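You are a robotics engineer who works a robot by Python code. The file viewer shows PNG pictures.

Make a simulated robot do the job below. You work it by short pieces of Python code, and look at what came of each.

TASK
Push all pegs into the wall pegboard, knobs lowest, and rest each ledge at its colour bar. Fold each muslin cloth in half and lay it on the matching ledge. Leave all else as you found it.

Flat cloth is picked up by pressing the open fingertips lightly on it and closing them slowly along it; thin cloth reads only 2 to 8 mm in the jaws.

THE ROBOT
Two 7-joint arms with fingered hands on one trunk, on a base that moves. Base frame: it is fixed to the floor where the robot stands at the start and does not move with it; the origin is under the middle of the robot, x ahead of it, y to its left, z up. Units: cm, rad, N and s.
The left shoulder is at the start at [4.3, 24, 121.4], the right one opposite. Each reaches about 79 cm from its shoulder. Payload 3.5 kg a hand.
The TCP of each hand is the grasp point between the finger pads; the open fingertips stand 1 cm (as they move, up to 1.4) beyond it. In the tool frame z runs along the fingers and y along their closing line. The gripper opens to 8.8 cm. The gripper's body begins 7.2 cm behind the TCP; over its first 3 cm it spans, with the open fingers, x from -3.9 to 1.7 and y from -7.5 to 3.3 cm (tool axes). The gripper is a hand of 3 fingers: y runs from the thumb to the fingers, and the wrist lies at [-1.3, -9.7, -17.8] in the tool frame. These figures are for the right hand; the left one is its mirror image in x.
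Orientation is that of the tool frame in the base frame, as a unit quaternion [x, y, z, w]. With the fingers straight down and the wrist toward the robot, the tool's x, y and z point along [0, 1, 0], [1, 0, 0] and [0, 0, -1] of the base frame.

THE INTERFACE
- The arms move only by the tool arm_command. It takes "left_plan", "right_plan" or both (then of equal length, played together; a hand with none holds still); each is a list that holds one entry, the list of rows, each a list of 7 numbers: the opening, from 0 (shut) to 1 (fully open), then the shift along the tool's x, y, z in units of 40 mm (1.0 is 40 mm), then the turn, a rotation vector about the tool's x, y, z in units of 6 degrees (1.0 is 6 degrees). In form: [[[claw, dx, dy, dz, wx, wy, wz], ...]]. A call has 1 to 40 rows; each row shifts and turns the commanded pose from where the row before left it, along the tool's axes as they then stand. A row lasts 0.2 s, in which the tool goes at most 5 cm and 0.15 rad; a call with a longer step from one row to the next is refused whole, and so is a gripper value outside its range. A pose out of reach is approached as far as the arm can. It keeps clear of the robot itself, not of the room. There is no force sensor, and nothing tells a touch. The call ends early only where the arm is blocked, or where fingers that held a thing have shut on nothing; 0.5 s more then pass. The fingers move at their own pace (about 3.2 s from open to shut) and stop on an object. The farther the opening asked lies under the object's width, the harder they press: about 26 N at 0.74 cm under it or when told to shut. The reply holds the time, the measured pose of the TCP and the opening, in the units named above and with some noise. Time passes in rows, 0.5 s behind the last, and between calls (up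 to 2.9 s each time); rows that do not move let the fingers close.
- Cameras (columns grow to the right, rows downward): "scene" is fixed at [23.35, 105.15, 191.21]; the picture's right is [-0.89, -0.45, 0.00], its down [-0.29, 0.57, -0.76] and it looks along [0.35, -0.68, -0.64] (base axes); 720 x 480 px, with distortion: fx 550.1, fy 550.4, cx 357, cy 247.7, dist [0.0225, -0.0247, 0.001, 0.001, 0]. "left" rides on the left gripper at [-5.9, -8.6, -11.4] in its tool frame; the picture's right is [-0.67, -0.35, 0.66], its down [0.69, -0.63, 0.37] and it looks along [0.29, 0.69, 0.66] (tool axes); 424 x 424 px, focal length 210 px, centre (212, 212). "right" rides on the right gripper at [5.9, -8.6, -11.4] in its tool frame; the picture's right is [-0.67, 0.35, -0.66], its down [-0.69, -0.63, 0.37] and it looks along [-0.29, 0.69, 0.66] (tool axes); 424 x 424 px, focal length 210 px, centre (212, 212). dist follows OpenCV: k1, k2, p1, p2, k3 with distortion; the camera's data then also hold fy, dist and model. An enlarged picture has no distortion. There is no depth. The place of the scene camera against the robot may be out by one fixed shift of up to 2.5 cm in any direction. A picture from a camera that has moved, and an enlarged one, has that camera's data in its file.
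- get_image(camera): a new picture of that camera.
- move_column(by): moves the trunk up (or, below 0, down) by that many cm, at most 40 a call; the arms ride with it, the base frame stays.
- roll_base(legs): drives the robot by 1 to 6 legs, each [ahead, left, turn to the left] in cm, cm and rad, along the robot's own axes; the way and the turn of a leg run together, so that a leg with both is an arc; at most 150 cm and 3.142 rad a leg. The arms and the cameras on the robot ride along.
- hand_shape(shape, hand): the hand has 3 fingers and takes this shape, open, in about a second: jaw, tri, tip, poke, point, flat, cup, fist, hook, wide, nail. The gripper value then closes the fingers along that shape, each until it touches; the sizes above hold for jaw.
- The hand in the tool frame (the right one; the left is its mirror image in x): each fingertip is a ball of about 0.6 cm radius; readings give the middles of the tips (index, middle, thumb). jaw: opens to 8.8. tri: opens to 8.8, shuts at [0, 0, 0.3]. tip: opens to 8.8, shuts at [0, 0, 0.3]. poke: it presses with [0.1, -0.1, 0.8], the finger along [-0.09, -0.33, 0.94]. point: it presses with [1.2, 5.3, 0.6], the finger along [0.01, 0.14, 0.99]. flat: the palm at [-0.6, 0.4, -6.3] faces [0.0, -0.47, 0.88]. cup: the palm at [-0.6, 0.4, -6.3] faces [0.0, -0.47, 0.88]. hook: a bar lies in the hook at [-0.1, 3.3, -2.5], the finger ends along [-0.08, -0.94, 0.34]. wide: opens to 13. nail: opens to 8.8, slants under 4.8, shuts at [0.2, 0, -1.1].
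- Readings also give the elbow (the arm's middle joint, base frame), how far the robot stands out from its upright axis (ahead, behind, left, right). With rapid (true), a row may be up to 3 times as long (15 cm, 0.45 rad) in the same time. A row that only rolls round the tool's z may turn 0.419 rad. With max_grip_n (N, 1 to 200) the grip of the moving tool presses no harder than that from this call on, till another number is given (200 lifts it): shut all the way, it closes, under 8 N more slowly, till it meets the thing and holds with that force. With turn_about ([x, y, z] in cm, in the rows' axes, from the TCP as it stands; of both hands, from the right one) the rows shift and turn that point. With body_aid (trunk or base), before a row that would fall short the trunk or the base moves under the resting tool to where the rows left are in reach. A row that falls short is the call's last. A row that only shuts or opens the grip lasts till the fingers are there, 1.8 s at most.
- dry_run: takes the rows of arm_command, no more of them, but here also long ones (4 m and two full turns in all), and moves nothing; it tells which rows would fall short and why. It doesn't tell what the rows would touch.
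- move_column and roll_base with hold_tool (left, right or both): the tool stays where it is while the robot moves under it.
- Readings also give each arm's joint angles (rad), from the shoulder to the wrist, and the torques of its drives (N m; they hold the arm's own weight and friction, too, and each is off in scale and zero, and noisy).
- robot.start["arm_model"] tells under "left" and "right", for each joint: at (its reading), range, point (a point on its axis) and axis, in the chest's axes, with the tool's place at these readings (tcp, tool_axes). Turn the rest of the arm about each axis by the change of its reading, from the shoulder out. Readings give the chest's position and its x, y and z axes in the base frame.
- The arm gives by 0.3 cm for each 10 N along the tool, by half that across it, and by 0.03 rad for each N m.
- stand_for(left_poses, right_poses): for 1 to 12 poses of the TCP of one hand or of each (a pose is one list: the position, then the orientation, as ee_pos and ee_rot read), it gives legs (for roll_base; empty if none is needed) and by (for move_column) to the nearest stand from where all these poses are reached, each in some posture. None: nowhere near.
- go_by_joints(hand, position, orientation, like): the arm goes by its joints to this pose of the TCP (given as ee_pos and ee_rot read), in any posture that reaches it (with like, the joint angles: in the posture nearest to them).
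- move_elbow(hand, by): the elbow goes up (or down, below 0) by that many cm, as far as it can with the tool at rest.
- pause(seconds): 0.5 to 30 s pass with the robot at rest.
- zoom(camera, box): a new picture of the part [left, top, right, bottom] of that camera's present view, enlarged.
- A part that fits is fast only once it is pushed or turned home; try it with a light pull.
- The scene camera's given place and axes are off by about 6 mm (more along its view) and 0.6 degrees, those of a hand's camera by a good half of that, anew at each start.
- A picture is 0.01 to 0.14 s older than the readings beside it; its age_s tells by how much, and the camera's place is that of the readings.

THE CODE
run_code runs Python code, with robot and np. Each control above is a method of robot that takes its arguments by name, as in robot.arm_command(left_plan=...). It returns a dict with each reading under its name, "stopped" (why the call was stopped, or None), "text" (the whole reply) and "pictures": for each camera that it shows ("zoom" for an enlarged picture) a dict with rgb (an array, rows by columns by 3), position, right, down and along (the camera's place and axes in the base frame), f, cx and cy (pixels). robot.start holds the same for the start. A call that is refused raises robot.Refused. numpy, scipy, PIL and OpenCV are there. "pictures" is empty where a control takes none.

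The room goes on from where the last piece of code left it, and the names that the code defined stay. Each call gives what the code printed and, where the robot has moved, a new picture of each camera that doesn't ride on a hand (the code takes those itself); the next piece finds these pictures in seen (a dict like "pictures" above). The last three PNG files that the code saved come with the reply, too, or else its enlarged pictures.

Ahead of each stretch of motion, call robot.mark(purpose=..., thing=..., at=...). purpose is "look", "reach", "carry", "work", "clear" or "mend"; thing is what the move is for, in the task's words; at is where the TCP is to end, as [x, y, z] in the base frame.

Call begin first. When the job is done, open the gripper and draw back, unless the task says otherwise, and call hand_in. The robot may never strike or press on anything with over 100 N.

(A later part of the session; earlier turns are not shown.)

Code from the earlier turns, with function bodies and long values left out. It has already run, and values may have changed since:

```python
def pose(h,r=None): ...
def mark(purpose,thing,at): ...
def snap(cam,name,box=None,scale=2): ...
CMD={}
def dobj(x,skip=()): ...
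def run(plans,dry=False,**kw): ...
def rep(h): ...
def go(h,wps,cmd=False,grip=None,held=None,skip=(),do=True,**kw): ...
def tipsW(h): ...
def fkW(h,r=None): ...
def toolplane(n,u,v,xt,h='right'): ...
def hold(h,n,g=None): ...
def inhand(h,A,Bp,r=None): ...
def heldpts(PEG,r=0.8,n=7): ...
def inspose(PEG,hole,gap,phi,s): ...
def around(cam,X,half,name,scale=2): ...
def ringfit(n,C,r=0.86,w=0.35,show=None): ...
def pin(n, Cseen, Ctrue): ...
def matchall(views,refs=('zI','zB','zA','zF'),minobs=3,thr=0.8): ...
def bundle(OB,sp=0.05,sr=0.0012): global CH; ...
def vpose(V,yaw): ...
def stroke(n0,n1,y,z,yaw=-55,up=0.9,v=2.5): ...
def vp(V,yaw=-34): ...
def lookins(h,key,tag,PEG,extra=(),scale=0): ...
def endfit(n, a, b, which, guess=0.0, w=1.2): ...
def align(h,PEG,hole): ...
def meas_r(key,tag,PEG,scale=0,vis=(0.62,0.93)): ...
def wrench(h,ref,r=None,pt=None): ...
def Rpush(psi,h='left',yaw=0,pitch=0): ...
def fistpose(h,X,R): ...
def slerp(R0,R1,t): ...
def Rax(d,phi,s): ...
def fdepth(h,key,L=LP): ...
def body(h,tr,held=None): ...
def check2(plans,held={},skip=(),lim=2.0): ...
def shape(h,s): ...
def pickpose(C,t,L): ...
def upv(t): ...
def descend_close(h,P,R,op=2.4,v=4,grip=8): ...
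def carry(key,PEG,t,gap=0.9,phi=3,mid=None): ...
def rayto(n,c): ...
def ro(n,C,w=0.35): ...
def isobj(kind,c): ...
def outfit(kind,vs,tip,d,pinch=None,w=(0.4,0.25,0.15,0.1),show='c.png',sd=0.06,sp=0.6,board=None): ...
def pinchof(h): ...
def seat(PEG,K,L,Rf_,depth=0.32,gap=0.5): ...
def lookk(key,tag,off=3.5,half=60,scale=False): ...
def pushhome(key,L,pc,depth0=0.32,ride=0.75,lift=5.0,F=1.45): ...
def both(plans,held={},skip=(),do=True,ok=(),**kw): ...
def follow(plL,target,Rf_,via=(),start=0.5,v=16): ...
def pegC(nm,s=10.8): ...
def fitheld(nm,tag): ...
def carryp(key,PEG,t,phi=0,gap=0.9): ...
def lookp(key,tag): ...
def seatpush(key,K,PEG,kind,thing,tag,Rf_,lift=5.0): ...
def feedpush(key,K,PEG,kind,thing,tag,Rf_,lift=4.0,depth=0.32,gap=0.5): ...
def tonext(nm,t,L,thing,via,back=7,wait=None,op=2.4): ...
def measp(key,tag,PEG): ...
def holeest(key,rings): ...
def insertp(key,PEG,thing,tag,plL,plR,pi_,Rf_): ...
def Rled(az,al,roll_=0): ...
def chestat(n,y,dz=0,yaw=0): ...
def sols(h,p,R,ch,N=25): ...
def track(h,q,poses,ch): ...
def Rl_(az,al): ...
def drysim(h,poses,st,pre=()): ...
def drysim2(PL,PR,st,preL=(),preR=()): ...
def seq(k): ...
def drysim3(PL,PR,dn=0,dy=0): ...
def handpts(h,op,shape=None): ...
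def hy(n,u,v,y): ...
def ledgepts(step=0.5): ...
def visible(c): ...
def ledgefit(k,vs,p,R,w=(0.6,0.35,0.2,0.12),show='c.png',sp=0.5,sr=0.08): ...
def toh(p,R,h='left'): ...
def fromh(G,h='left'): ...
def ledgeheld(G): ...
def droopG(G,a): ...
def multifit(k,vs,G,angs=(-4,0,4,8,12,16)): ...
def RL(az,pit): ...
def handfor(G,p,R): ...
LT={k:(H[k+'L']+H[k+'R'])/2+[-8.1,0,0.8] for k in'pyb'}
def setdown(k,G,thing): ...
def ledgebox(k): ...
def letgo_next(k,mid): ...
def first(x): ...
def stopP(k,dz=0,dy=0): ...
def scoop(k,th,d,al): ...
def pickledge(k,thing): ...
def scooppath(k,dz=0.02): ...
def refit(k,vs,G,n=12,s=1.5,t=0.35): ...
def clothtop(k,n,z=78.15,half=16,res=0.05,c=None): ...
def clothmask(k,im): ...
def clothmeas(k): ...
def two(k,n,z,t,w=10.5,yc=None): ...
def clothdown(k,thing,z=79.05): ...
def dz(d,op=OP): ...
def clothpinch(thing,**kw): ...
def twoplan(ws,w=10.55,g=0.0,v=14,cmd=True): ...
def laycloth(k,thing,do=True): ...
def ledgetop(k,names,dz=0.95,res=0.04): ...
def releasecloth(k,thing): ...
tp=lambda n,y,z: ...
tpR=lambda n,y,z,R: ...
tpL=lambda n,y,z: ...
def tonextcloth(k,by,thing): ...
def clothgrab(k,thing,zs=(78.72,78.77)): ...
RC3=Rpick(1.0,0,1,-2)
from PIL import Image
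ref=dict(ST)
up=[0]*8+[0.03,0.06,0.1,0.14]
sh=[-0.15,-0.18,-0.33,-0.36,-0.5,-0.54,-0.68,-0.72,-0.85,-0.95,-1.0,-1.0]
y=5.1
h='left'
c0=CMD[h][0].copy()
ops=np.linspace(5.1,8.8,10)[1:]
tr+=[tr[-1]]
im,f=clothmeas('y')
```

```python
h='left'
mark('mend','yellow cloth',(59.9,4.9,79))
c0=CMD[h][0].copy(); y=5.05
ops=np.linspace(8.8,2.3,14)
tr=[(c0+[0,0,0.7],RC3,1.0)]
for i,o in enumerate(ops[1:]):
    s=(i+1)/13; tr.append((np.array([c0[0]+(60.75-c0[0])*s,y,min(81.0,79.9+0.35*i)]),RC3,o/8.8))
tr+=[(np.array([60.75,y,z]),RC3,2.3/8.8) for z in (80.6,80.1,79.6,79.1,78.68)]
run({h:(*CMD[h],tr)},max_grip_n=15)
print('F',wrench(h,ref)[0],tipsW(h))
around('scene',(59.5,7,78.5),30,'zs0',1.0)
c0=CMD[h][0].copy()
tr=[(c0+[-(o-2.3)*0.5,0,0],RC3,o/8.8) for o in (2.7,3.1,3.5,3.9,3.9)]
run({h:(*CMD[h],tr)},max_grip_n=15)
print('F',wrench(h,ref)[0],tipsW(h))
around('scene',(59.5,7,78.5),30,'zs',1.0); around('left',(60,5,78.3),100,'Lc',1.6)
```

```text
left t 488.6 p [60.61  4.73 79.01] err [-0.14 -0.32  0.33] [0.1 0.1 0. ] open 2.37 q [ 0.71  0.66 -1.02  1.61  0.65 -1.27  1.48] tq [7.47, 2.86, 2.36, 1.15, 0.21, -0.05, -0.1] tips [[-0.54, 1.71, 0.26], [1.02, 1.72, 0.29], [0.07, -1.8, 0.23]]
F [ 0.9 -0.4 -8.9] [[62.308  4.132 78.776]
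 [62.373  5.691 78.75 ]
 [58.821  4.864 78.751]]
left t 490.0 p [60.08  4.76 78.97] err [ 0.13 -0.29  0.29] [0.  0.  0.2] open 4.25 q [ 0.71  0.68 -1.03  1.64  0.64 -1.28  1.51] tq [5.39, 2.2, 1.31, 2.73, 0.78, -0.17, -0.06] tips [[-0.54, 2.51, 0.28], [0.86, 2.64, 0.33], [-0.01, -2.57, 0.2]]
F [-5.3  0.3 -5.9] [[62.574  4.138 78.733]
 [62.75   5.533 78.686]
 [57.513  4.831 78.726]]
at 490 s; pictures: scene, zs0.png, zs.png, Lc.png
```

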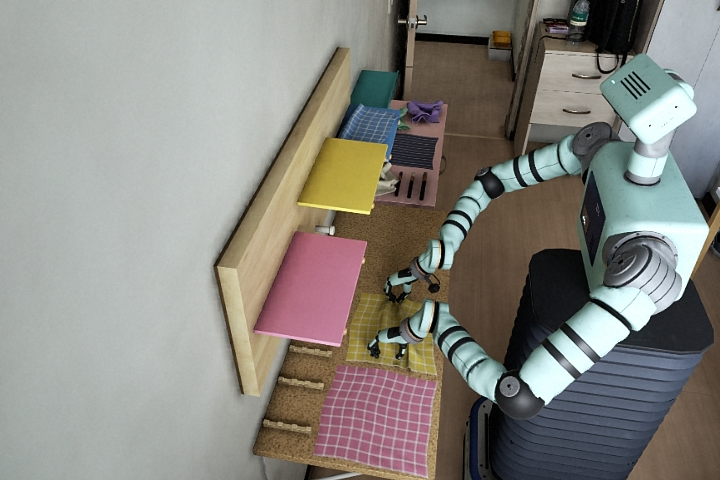

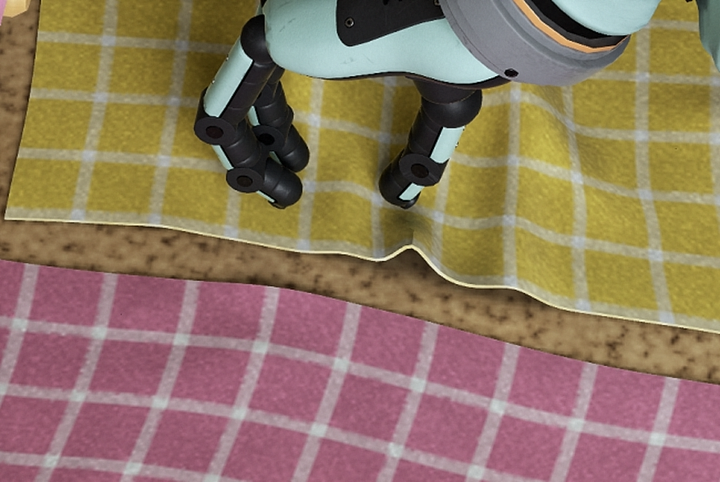

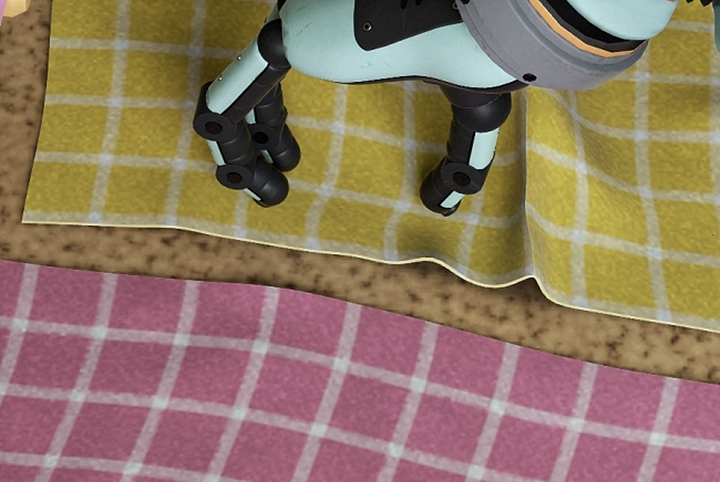

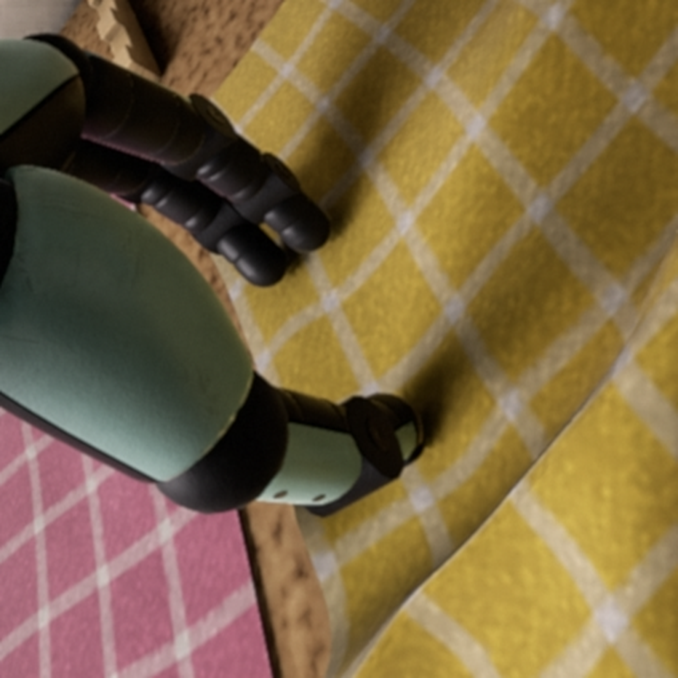

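```python
h='left'
mark('work','yellow cloth',(60.0,4.9,79))
c0=CMD[h][0].copy()+[0.15,0,-0.03]
tr=[(c0,RC3,o/8.8) for o in (3.55,3.55,3.2,3.2,2.85,2.85,2.5,2.5)]
run({h:(*CMD[h],tr)},max_grip_n=15)
print('F',wrench(h,ref)[0],tipsW(h))
around('scene',(59.5,7,78.5),30,'zs',1.2); around('left',(60,5,78.3),100,'Lc',1.6)
```

```text
left t 494.2 p [59.98  4.72 78.89] err [-0.12 -0.33  0.24] [0. 0. 0.] open 2.44 q [ 0.71  0.67 -1.03  1.64  0.64 -1.28  1.51] tq [7.99, 3.25, 2.78, 2.07, 0.3, -0.29, -0.11] tips [[-0.5, 1.24, 0.24], [1.0, 1.68, 0.24], [0.08, -1.33, 0.11]]
F [-3.1  1.3 -4. ] [[61.21   4.181 78.671]
 [61.702  5.665 78.68 ]
 [58.66   4.851 78.757]]
at 495 s; pictures: scene, zs.png, Lc.png
```

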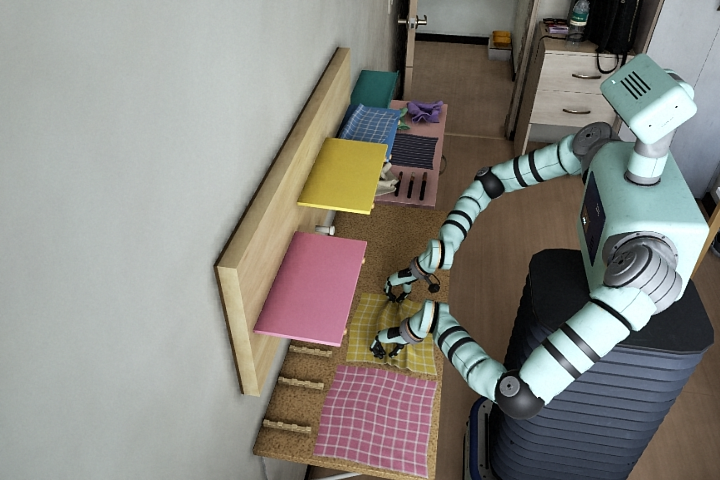

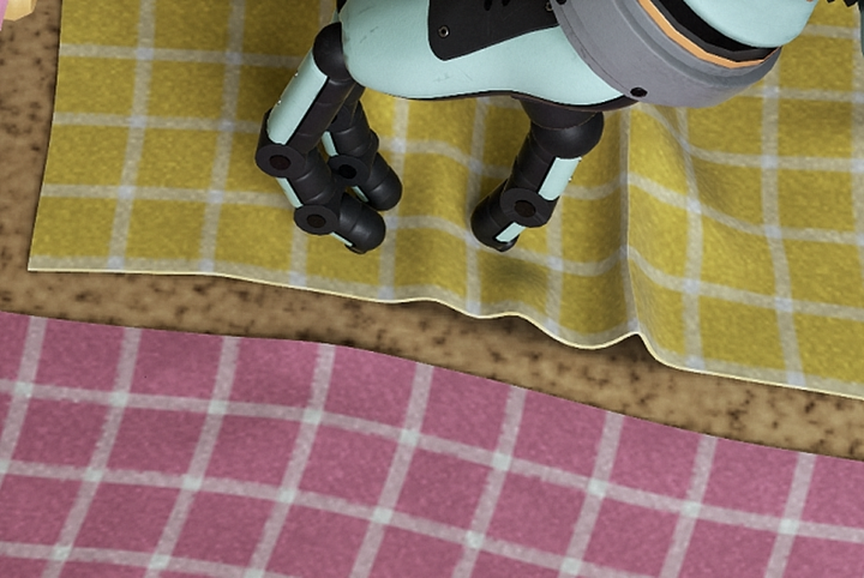

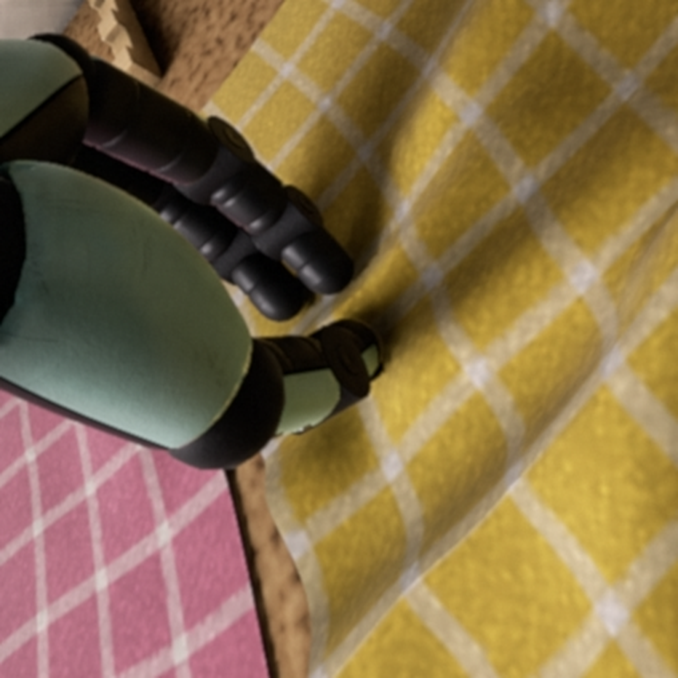

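```python
h='left'
c0=CMD[h][0].copy()+[0.1,0,0.05]
tr=[(c0,RC3,0.0)]*4
run({h:(*CMD[h],tr)},max_grip_n=7)
print('F',wrench(h,ref)[0],tipsW(h))
around('scene',(59.5,7,78.5),24,'zs',1.2); around('left',(60,5,78.3),80,'Lc',1.6)
```

```text
left t 495.9 p [60.23  4.73 78.9 ] err [ 0.03 -0.32  0.2 ] [ 0.1 -0.3  0. ] open 1.29 q [ 0.71  0.67 -1.03  1.64  0.64 -1.28  1.51] tq [7.65, 3.53, 2.59, 2.4, 0.48, -0.15, -0.06] tips [[-0.47, 0.91, 0.18], [0.89, 1.34, 0.31], [-0.05, -0.69, 0.13]]
F [-3.9  0.7 -3.9] [[61.125  4.233 78.74 ]
 [61.605  5.577 78.624]
 [59.54   4.708 78.754]]
at 496 s; pictures: scene, zs.png, Lc.png
```

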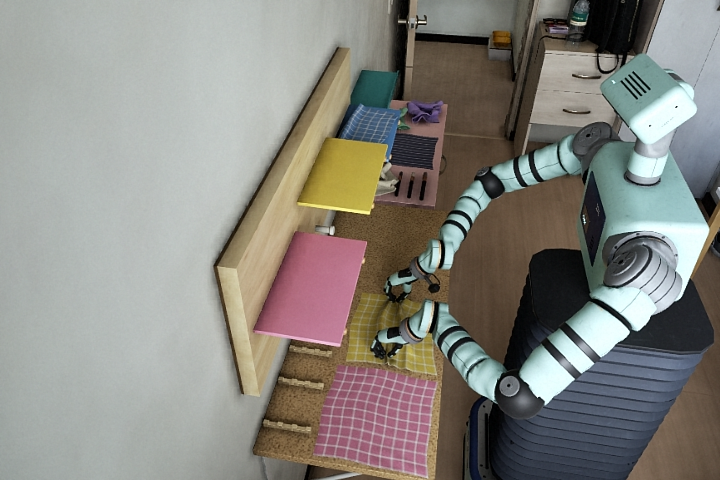

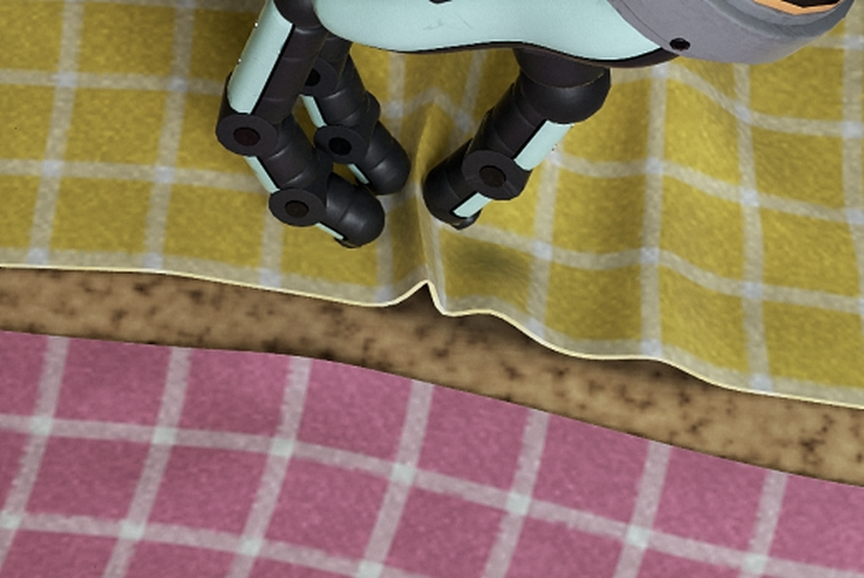

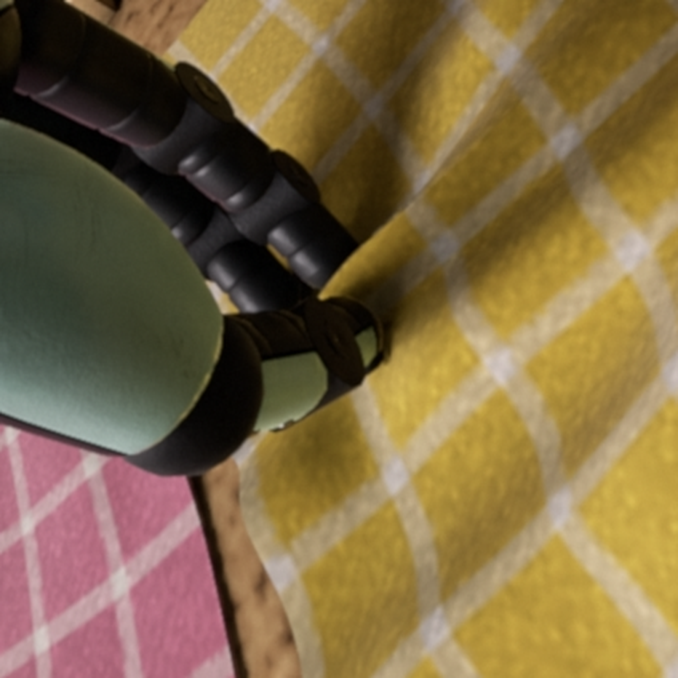

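```python
h='left'
c0=CMD[h][0].copy()
r=run({h:(*CMD[h],[(c0+[0.05,0,0.03],RC3,0.0),(c0+[0.1,0,0.06],RC3,0.0),(c0+[0.1,0,0.09],RC3,0.0)])},max_grip_n=7.5)
print('F',wrench(h,ref)[0],tipsW(h))
around('scene',(59.5,7,78.5),24,'zs',1.2); around('left',(60,5,78.3),80,'Lc',1.6)
```

```text
left t 496.8 p [60.23  4.74 78.88] err [-0.07 -0.31  0.09] [ 0.1 -0.1  0. ] open 1.11 q [ 0.71  0.67 -1.03  1.63  0.64 -1.28  1.51] tq [9.78, 3.44, 4.05, 2.8, 0.0, 0.0, -0.08] tips [[-0.55, 0.82, 0.23], [0.87, 0.95, 0.23], [-0.15, -0.49, 0.01]]
F [-1.7  0.3 -1.3] [[61.035  4.165 78.664]
 [61.215  5.58  78.669]
 [59.736  4.611 78.861]]
at 497 s; pictures: scene, zs.png, Lc.png
```

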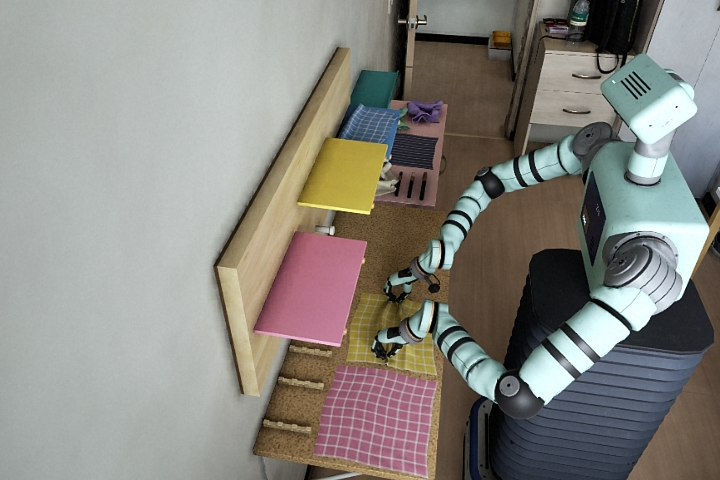

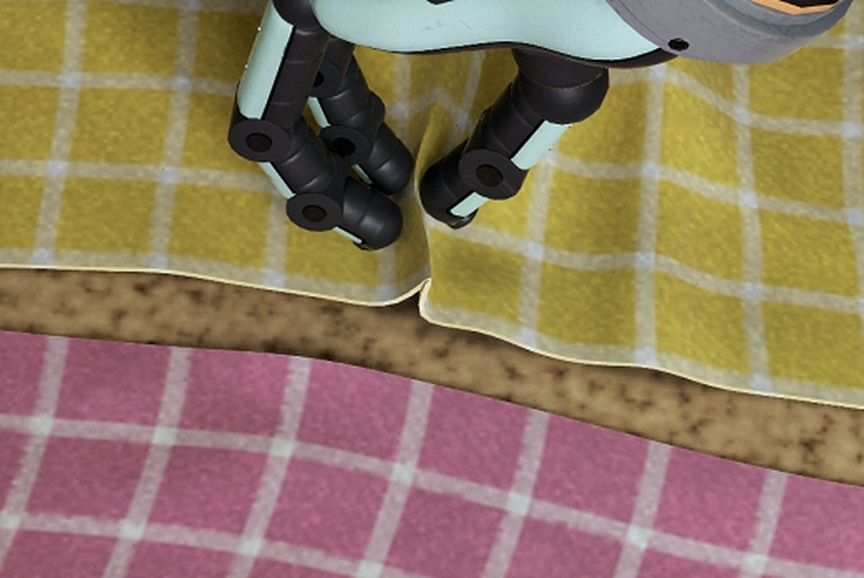

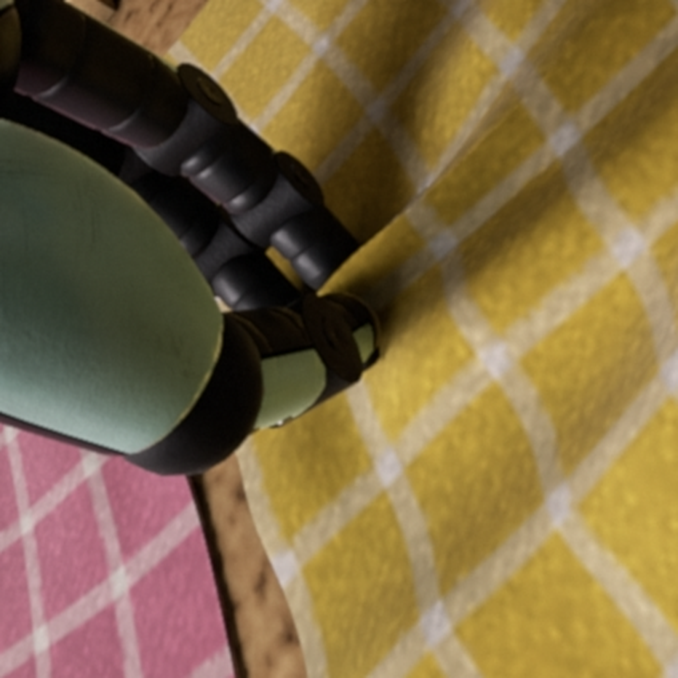

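```python
c0=CMD['left'][0].copy()
r=run({'left':(*CMD['left'],[(c0,RC3,0.0)]*2)},max_grip_n=10)
print(tipsW('left'))
mark('carry','yellow cloth',(60.2,5.0,94))
pl={}
for h,s in(('left',-1),('right',1)):
    p0,R0=CMD[h]; pl[h]=(p0,R0,[(p0+[0,0,dz],R0,0.0) for dz in(0.3,0.8,1.5,2.3,3.1,3.8)])
r=run(pl)
around('scene',(59.5,-4,80),60,'zs',1.5); around('left',pose('left')[0],90,'Lc',1.5); around('right',pose('right')[0],90,'Rc',1.5)
```

```text
left t 497.6 p [60.24  4.75 78.94] err [-0.06 -0.3   0.15] [ 0.1 -0.1  0.2] open 0.74 q [ 0.71  0.67 -1.03  1.64  0.64 -1.28  1.51] tq [8.93, 3.34, 3.37, 2.72, 0.14, 0.0, -0.08] tips [[-0.47, 0.69, 0.33], [0.86, 0.52, 0.21], [-0.15, -0.51, 0.08]]
[[60.924  4.259 78.622]
 [60.794  5.593 78.741]
 [59.73   4.617 78.85 ]]
left t 499.3 p [60.23  4.72 82.59] err [-0.07 -0.33 -0.  ] [0. 0. 0.] open 0.52 q [ 0.74  0.71 -0.99  1.74  0.74 -1.39  1.52] tq [11.12, 3.72, 4.75, 3.06, -0.36, 0.03, -0.05] tips [[-0.48, 0.65, 0.33], [0.91, 0.5, 0.27], [-0.1, -0.38, 0.07]]
right t 499.3 p [ 60.08 -15.15  82.77] err [ 0.03 -0.19  0.06] [ 0.1 -0.1  0.3] open 0.78 q [ 0.94  0.51 -1.2   1.62  0.79 -1.55  1.85] tq [12.15, 2.68, 4.38, 2.09, -0.32, -0.07, 0.04] tips [[0.47, 0.99, 0.25], [-0.87, 0.91, 0.26], [0.09, -0.3, 0.03]]
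at 499 s; pictures: scene, zs.png, Lc.png, Rc.png
```

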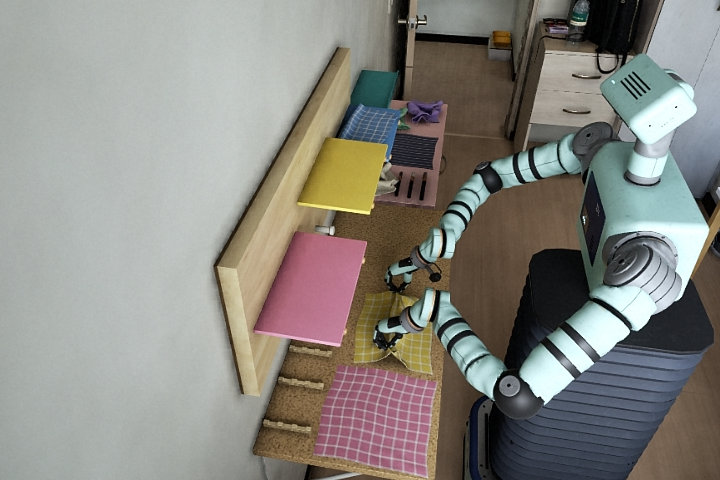

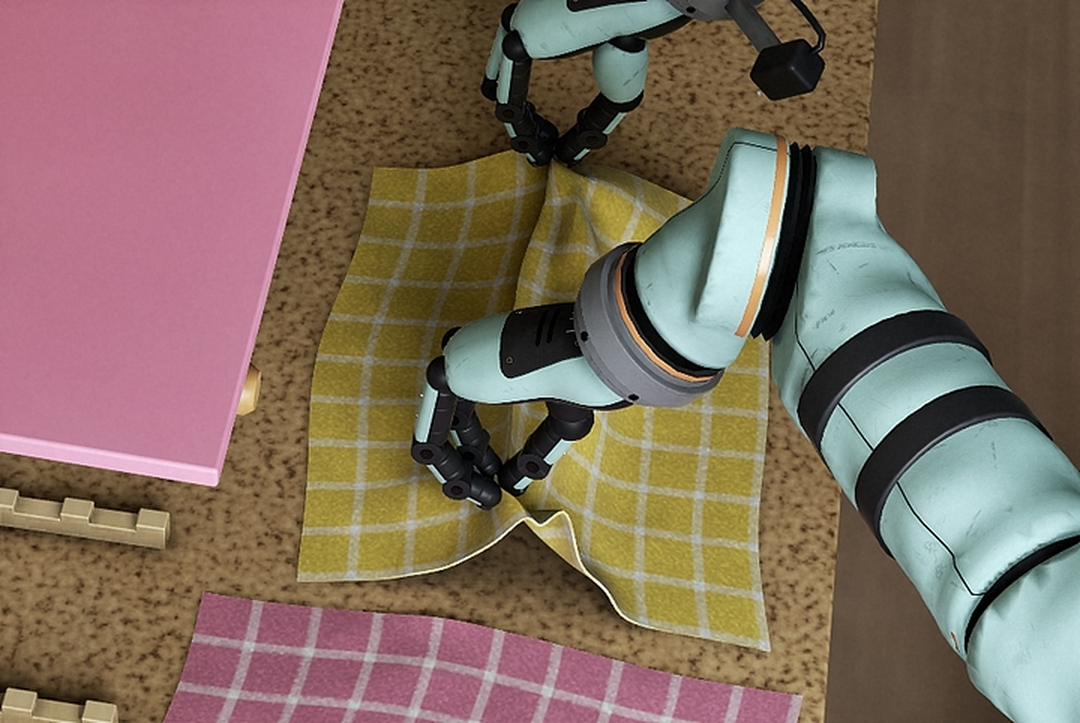

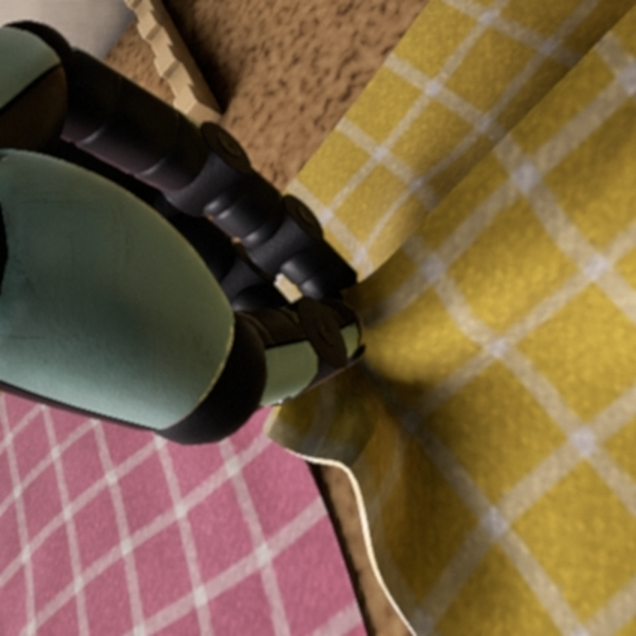

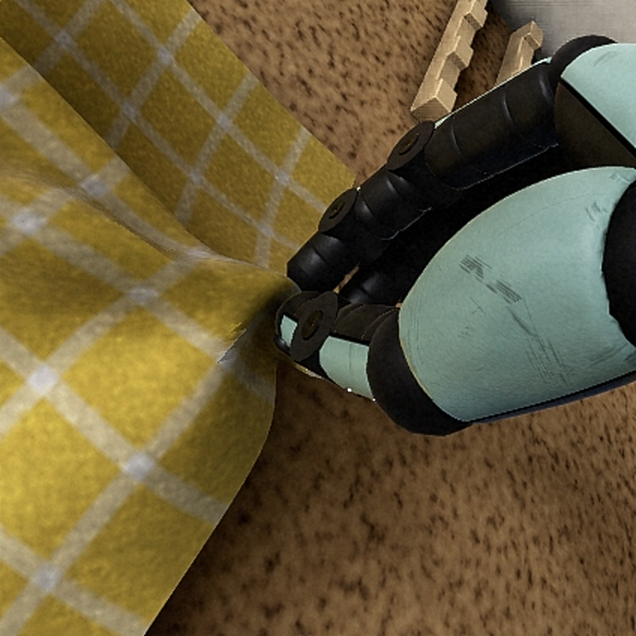

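```python
def laycloth(k,thing,do=True,w=10.2,nend=78.3,y1=None):
    y0=(CMD['left'][0][1]+CMD['right'][0][1])/2; y1=LT[k][1] if y1 is None else y1; zt_=LT[k][2]+0.8; z0=CMD['left'][0][2]; dn=LT[k][0]-73.92
    ws=[(59.5,y0+0.6*(y1-y0),z0+0.55*(zt_-z0),18,0,14),(60.8,y1,zt_+1.5,30,0,14),(64,y1,zt_+3.9,34,0,10),(72,y1,zt_+3.4,35,0,8),(nend+dn,y1,zt_+2.0,35,0,6)]
    pls=twoplan(ws,w=w); mark('carry',thing,pls['left'][2][-1][0]); return both(pls,do=do)
y0=(CMD['left'][0][1]+CMD['right'][0][1])/2
pls=twoplan([(60.0,y0,88,3,0,6),(59.8,y0,95,6,0,8)],w=10.2)
mark('carry','yellow cloth',pls['left'][2][-1][0]); r=both(pls)
around('scene',(59.5,-4,88),70,'zs',1.5); snap('left','Lc'); snap('right','Rc')
laycloth('y','yellow cloth',do=False,y1=-12.6)
```

```text
left rows 11 ikerr 0.00 step 0.04 q [ 0.83  0.82 -0.85  2.02  0.97 -1.73  1.67] elb [ 35.  31. 108.] near: {}
right rows 11 ikerr 0.00 step 0.04 q [ 1.06  0.61 -1.07  1.89  1.01 -1.85  1.93] elb [ 40. -44. 109.] near: {}
arms: {}
dry: ok
left t 502.0 p [59.75  4.93 94.99] err [-0.05 -0.32 -0.01] [ 0.2  0.2 -0.1] open 0.52 q [ 0.83  0.81 -0.85  2.02  0.98 -1.75  1.69] tq [10.9, 4.17, 5.23, 2.2, -0.4, -0.21, -0.06] tips [[-0.48, 0.65, 0.33], [0.91, 0.5, 0.27], [-0.1, -0.38, 0.07]]
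right t 502.0 p [ 59.81 -15.42  95.02] err [ 0.01 -0.27  0.02] [0.1 0.1 0.2] open 0.74 q [ 1.06  0.63 -1.09  1.9   1.02 -1.84  1.94] tq [12.28, 2.74, 4.73, 1.45, -0.42, -0.2, 0.08] tips [[0.47, 0.99, 0.25], [-0.87, 0.91, 0.26], [0.09, -0.3, 0.03]]
left rows 25 ikerr 0.00 step 0.09 q [ 1.49  0.6  -0.83  1.39  0.8  -1.47  1.43] elb [ 44.  20. 122.] near: {('thumb', 'Ly'): (0.91, 24)}
right rows 25 ikerr 0.00 step 0.07 q [ 1.43  0.75 -0.81  1.48  0.85 -1.4   1.38] elb [ 43. -45. 122.] near: {('thumb', 'Ly'): (0.91, 24)}
arms: {}
dry: ok
at 503 s; pictures: scene, zs.png, Lc.png, Rc.png
```

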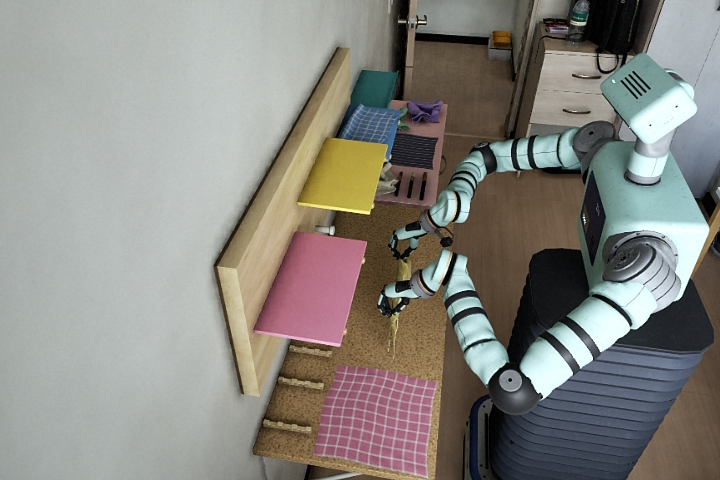

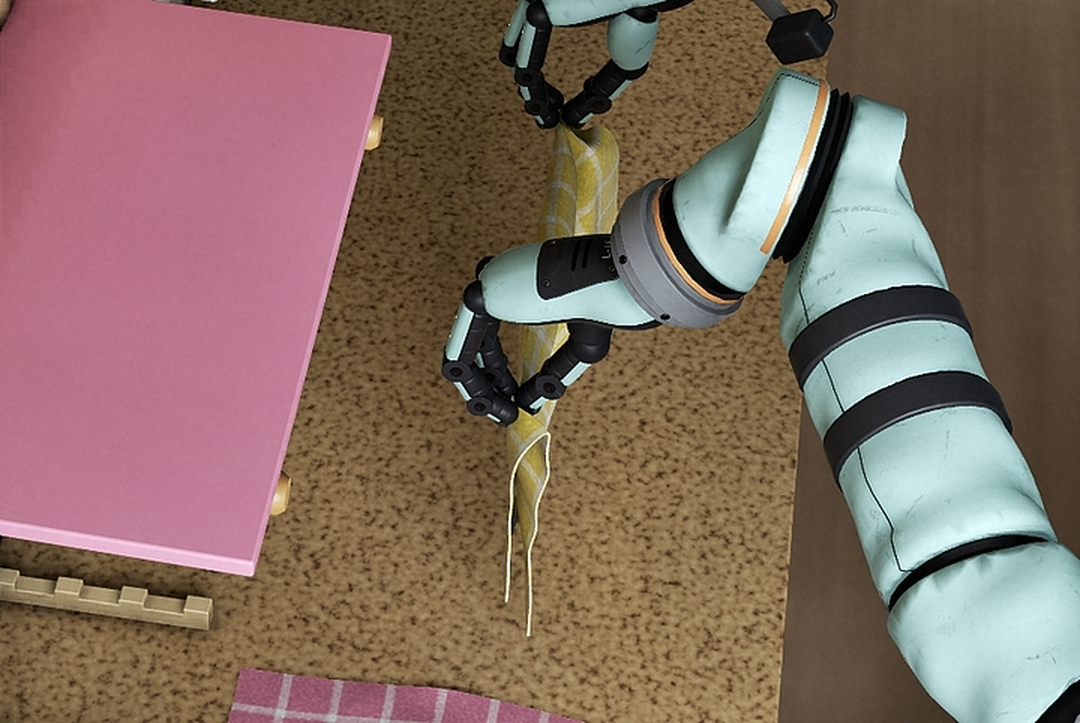

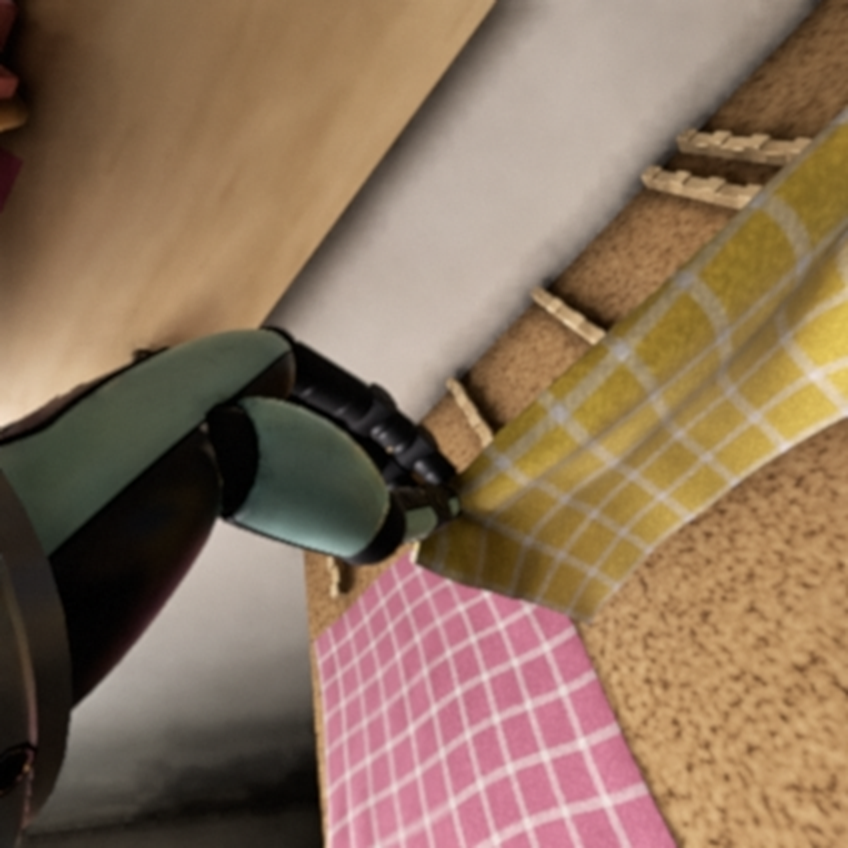

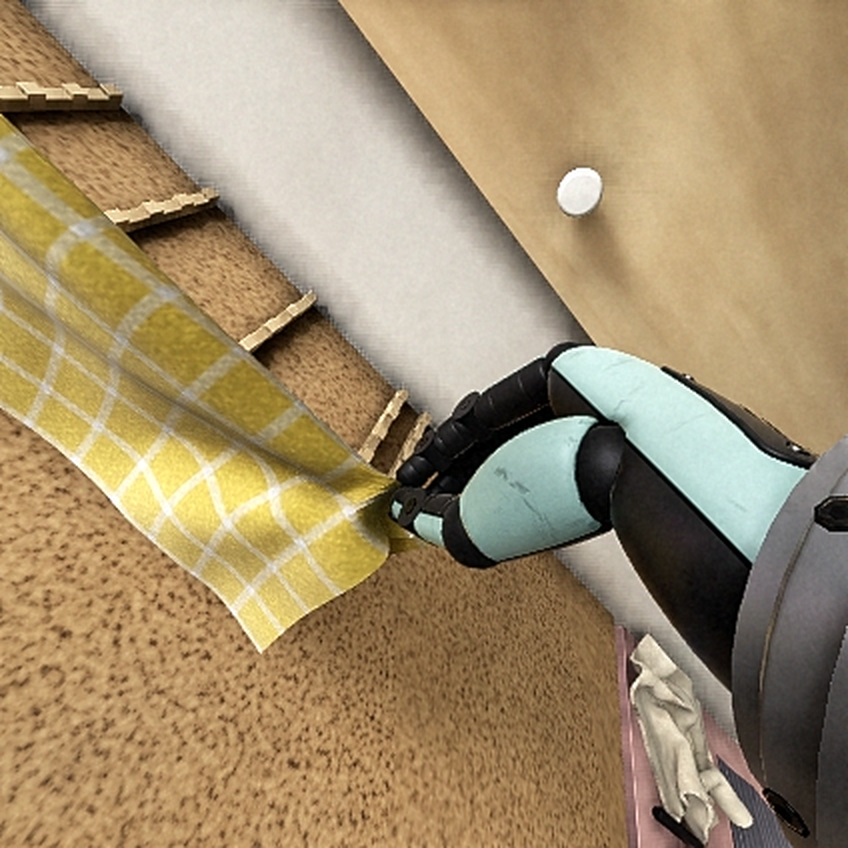

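```python
r=laycloth('y','yellow cloth',y1=-12.6)
around('scene',LT['y']+[0,0,1],45,'zs',1.5); snap('left','Lc'); snap('right','Rc')
```

```text
left rows 25 ikerr 0.00 step 0.09 q [ 1.49  0.6  -0.83  1.39  0.8  -1.47  1.43] elb [ 44.  20. 122.] near: {('thumb', 'Ly'): (0.91, 24)}
right rows 25 ikerr 0.00 step 0.07 q [ 1.43  0.75 -0.81  1.48  0.85 -1.4   1.38] elb [ 43. -45. 122.] near: {('thumb', 'Ly'): (0.91, 24)}
arms: {}
dry: ok
left t 509.1 p [ 78.28  -2.78 123.53] err [-0.14 -0.38 -0.1 ] [0.3 0.1 0.2] open 0.52 q [ 1.48  0.59 -0.81  1.41  0.8  -1.51  1.44] tq [14.8, 4.38, 5.63, 1.25, -0.51, -0.06, 0.02] tips [[-0.48, 0.65, 0.33], [0.91, 0.5, 0.27], [-0.1, -0.38, 0.07]]
right t 509.1 p [ 78.43 -23.19 123.57] err [ 0.   -0.39 -0.06] [ 0.4 -0.   0.1] open 0.74 q [ 1.43  0.77 -0.81  1.5   0.86 -1.41  1.39] tq [15.01, 4.74, 5.34, 1.09, -0.43, 0.0, 0.09] tips [[0.47, 0.93, 0.3], [-0.87, 0.91, 0.26], [0.15, -0.32, -0.05]]
at 509 s; pictures: scene, zs.png, Lc.png, Rc.png
```

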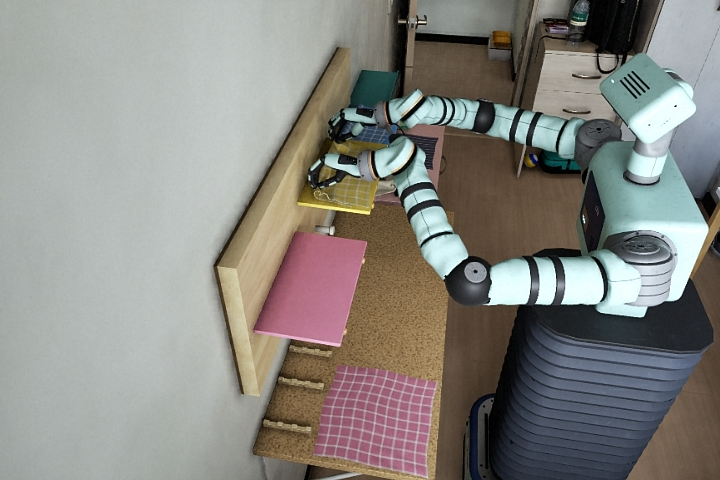

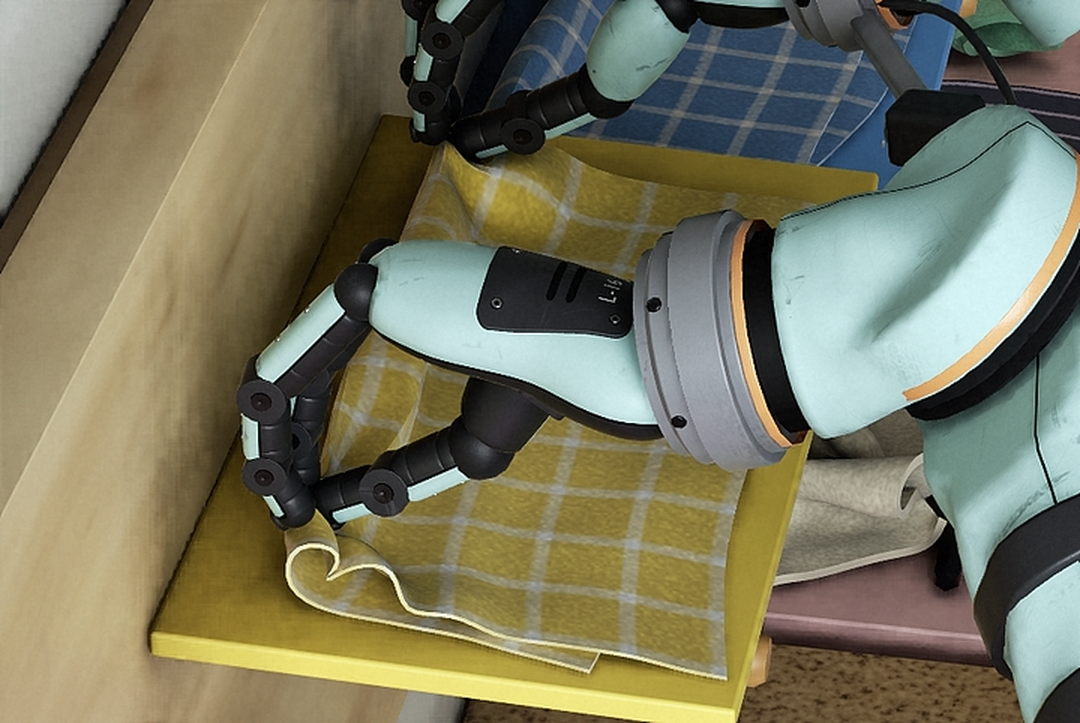

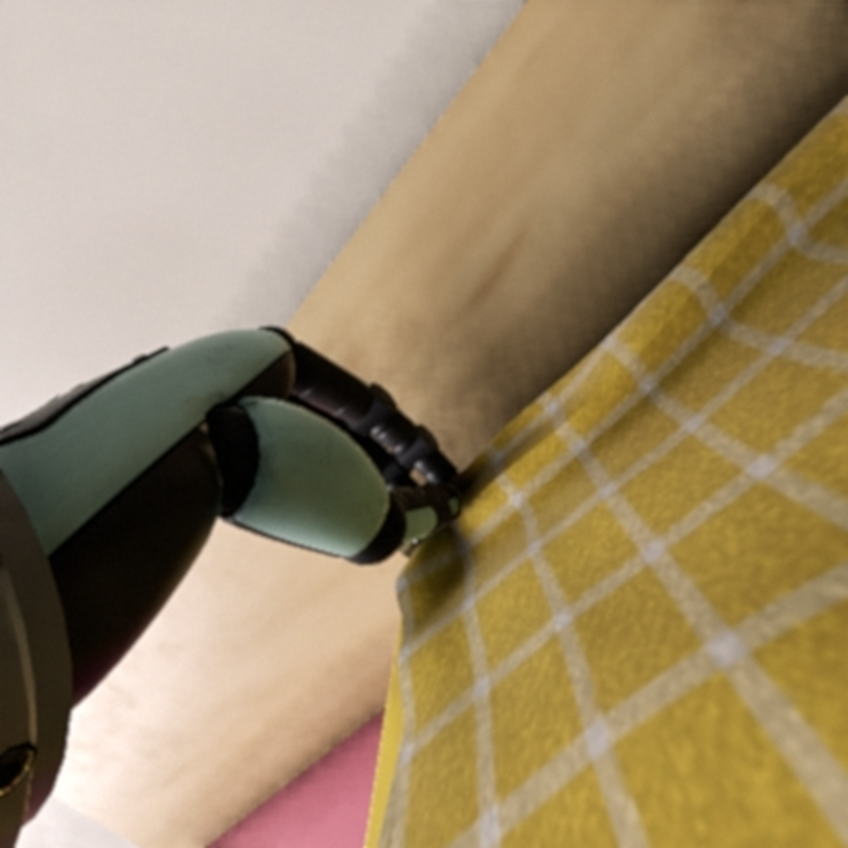

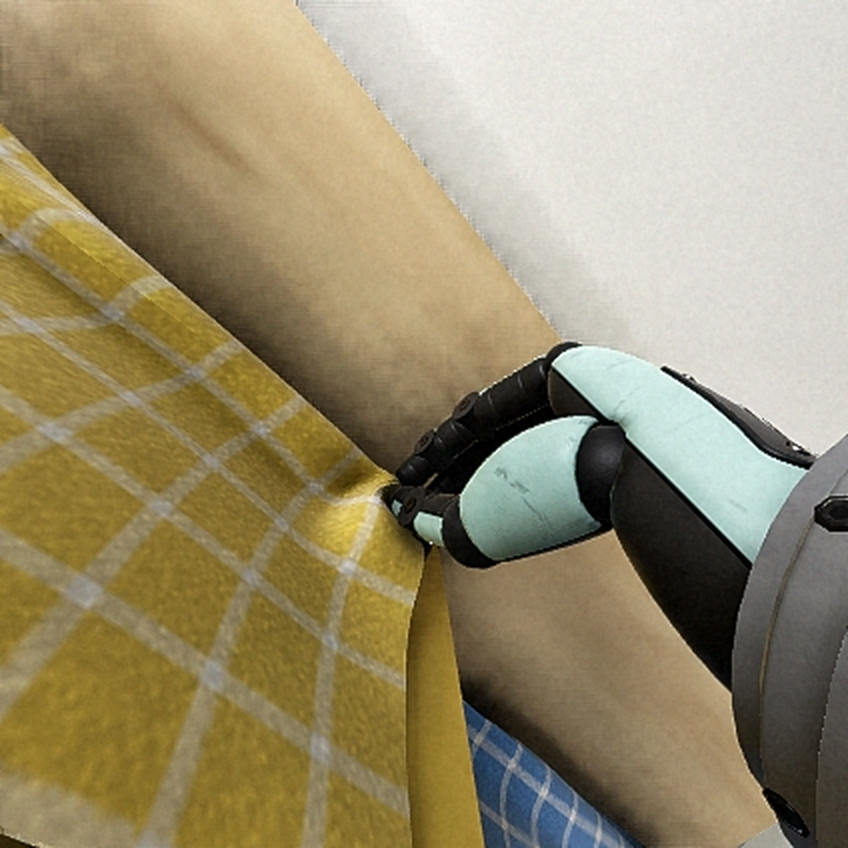

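```python
r=releasecloth('y','yellow cloth')
```

```text
left rows 17 ikerr 0.00 step 0.11 q [ 1.47  0.73 -0.7   2.07  1.38 -2.31  2.  ] elb [ 43.  24. 123.] near: {('thumb', 'Ly'): (0.54, 2)}
right rows 17 ikerr 0.00 step 0.10 q [ 1.46  0.97 -0.72  2.15  1.38 -2.09  1.91] elb [ 40. -50. 125.] near: {('thumb', 'Ly'): (0.54, 2)}
arms: {}
dry: ok
left t 513.5 p [ 60.92  -2.85 127.05] err [-0.08 -0.45 -0.08] [ 0.3  0.1 -0.2] open 2.81 q [ 1.47  0.7  -0.68  2.07  1.39 -2.36  2.01] tq [11.97, 2.72, 4.99, -0.6, -0.49, -0.19, -0.01] tips [[-0.53, 2.13, 0.33], [0.87, 2.09, 0.3], [0.04, -2.18, 0.32]]
right t 513.5 p [ 60.96 -23.26 127.12] err [-0.04 -0.46 -0.01] [0.4 0.1 0.2] open 2.77 q [ 1.46  1.   -0.71  2.16  1.4  -2.08  1.91] tq [11.95, 3.97, 4.35, -0.84, -0.41, -0.21, 0.17] tips [[0.53, 2.08, 0.3], [-0.96, 2.11, 0.42], [-0.01, -2.25, 0.36]]
at 513 s; pictures: scene, zc.png, Lc.png, c.png
```

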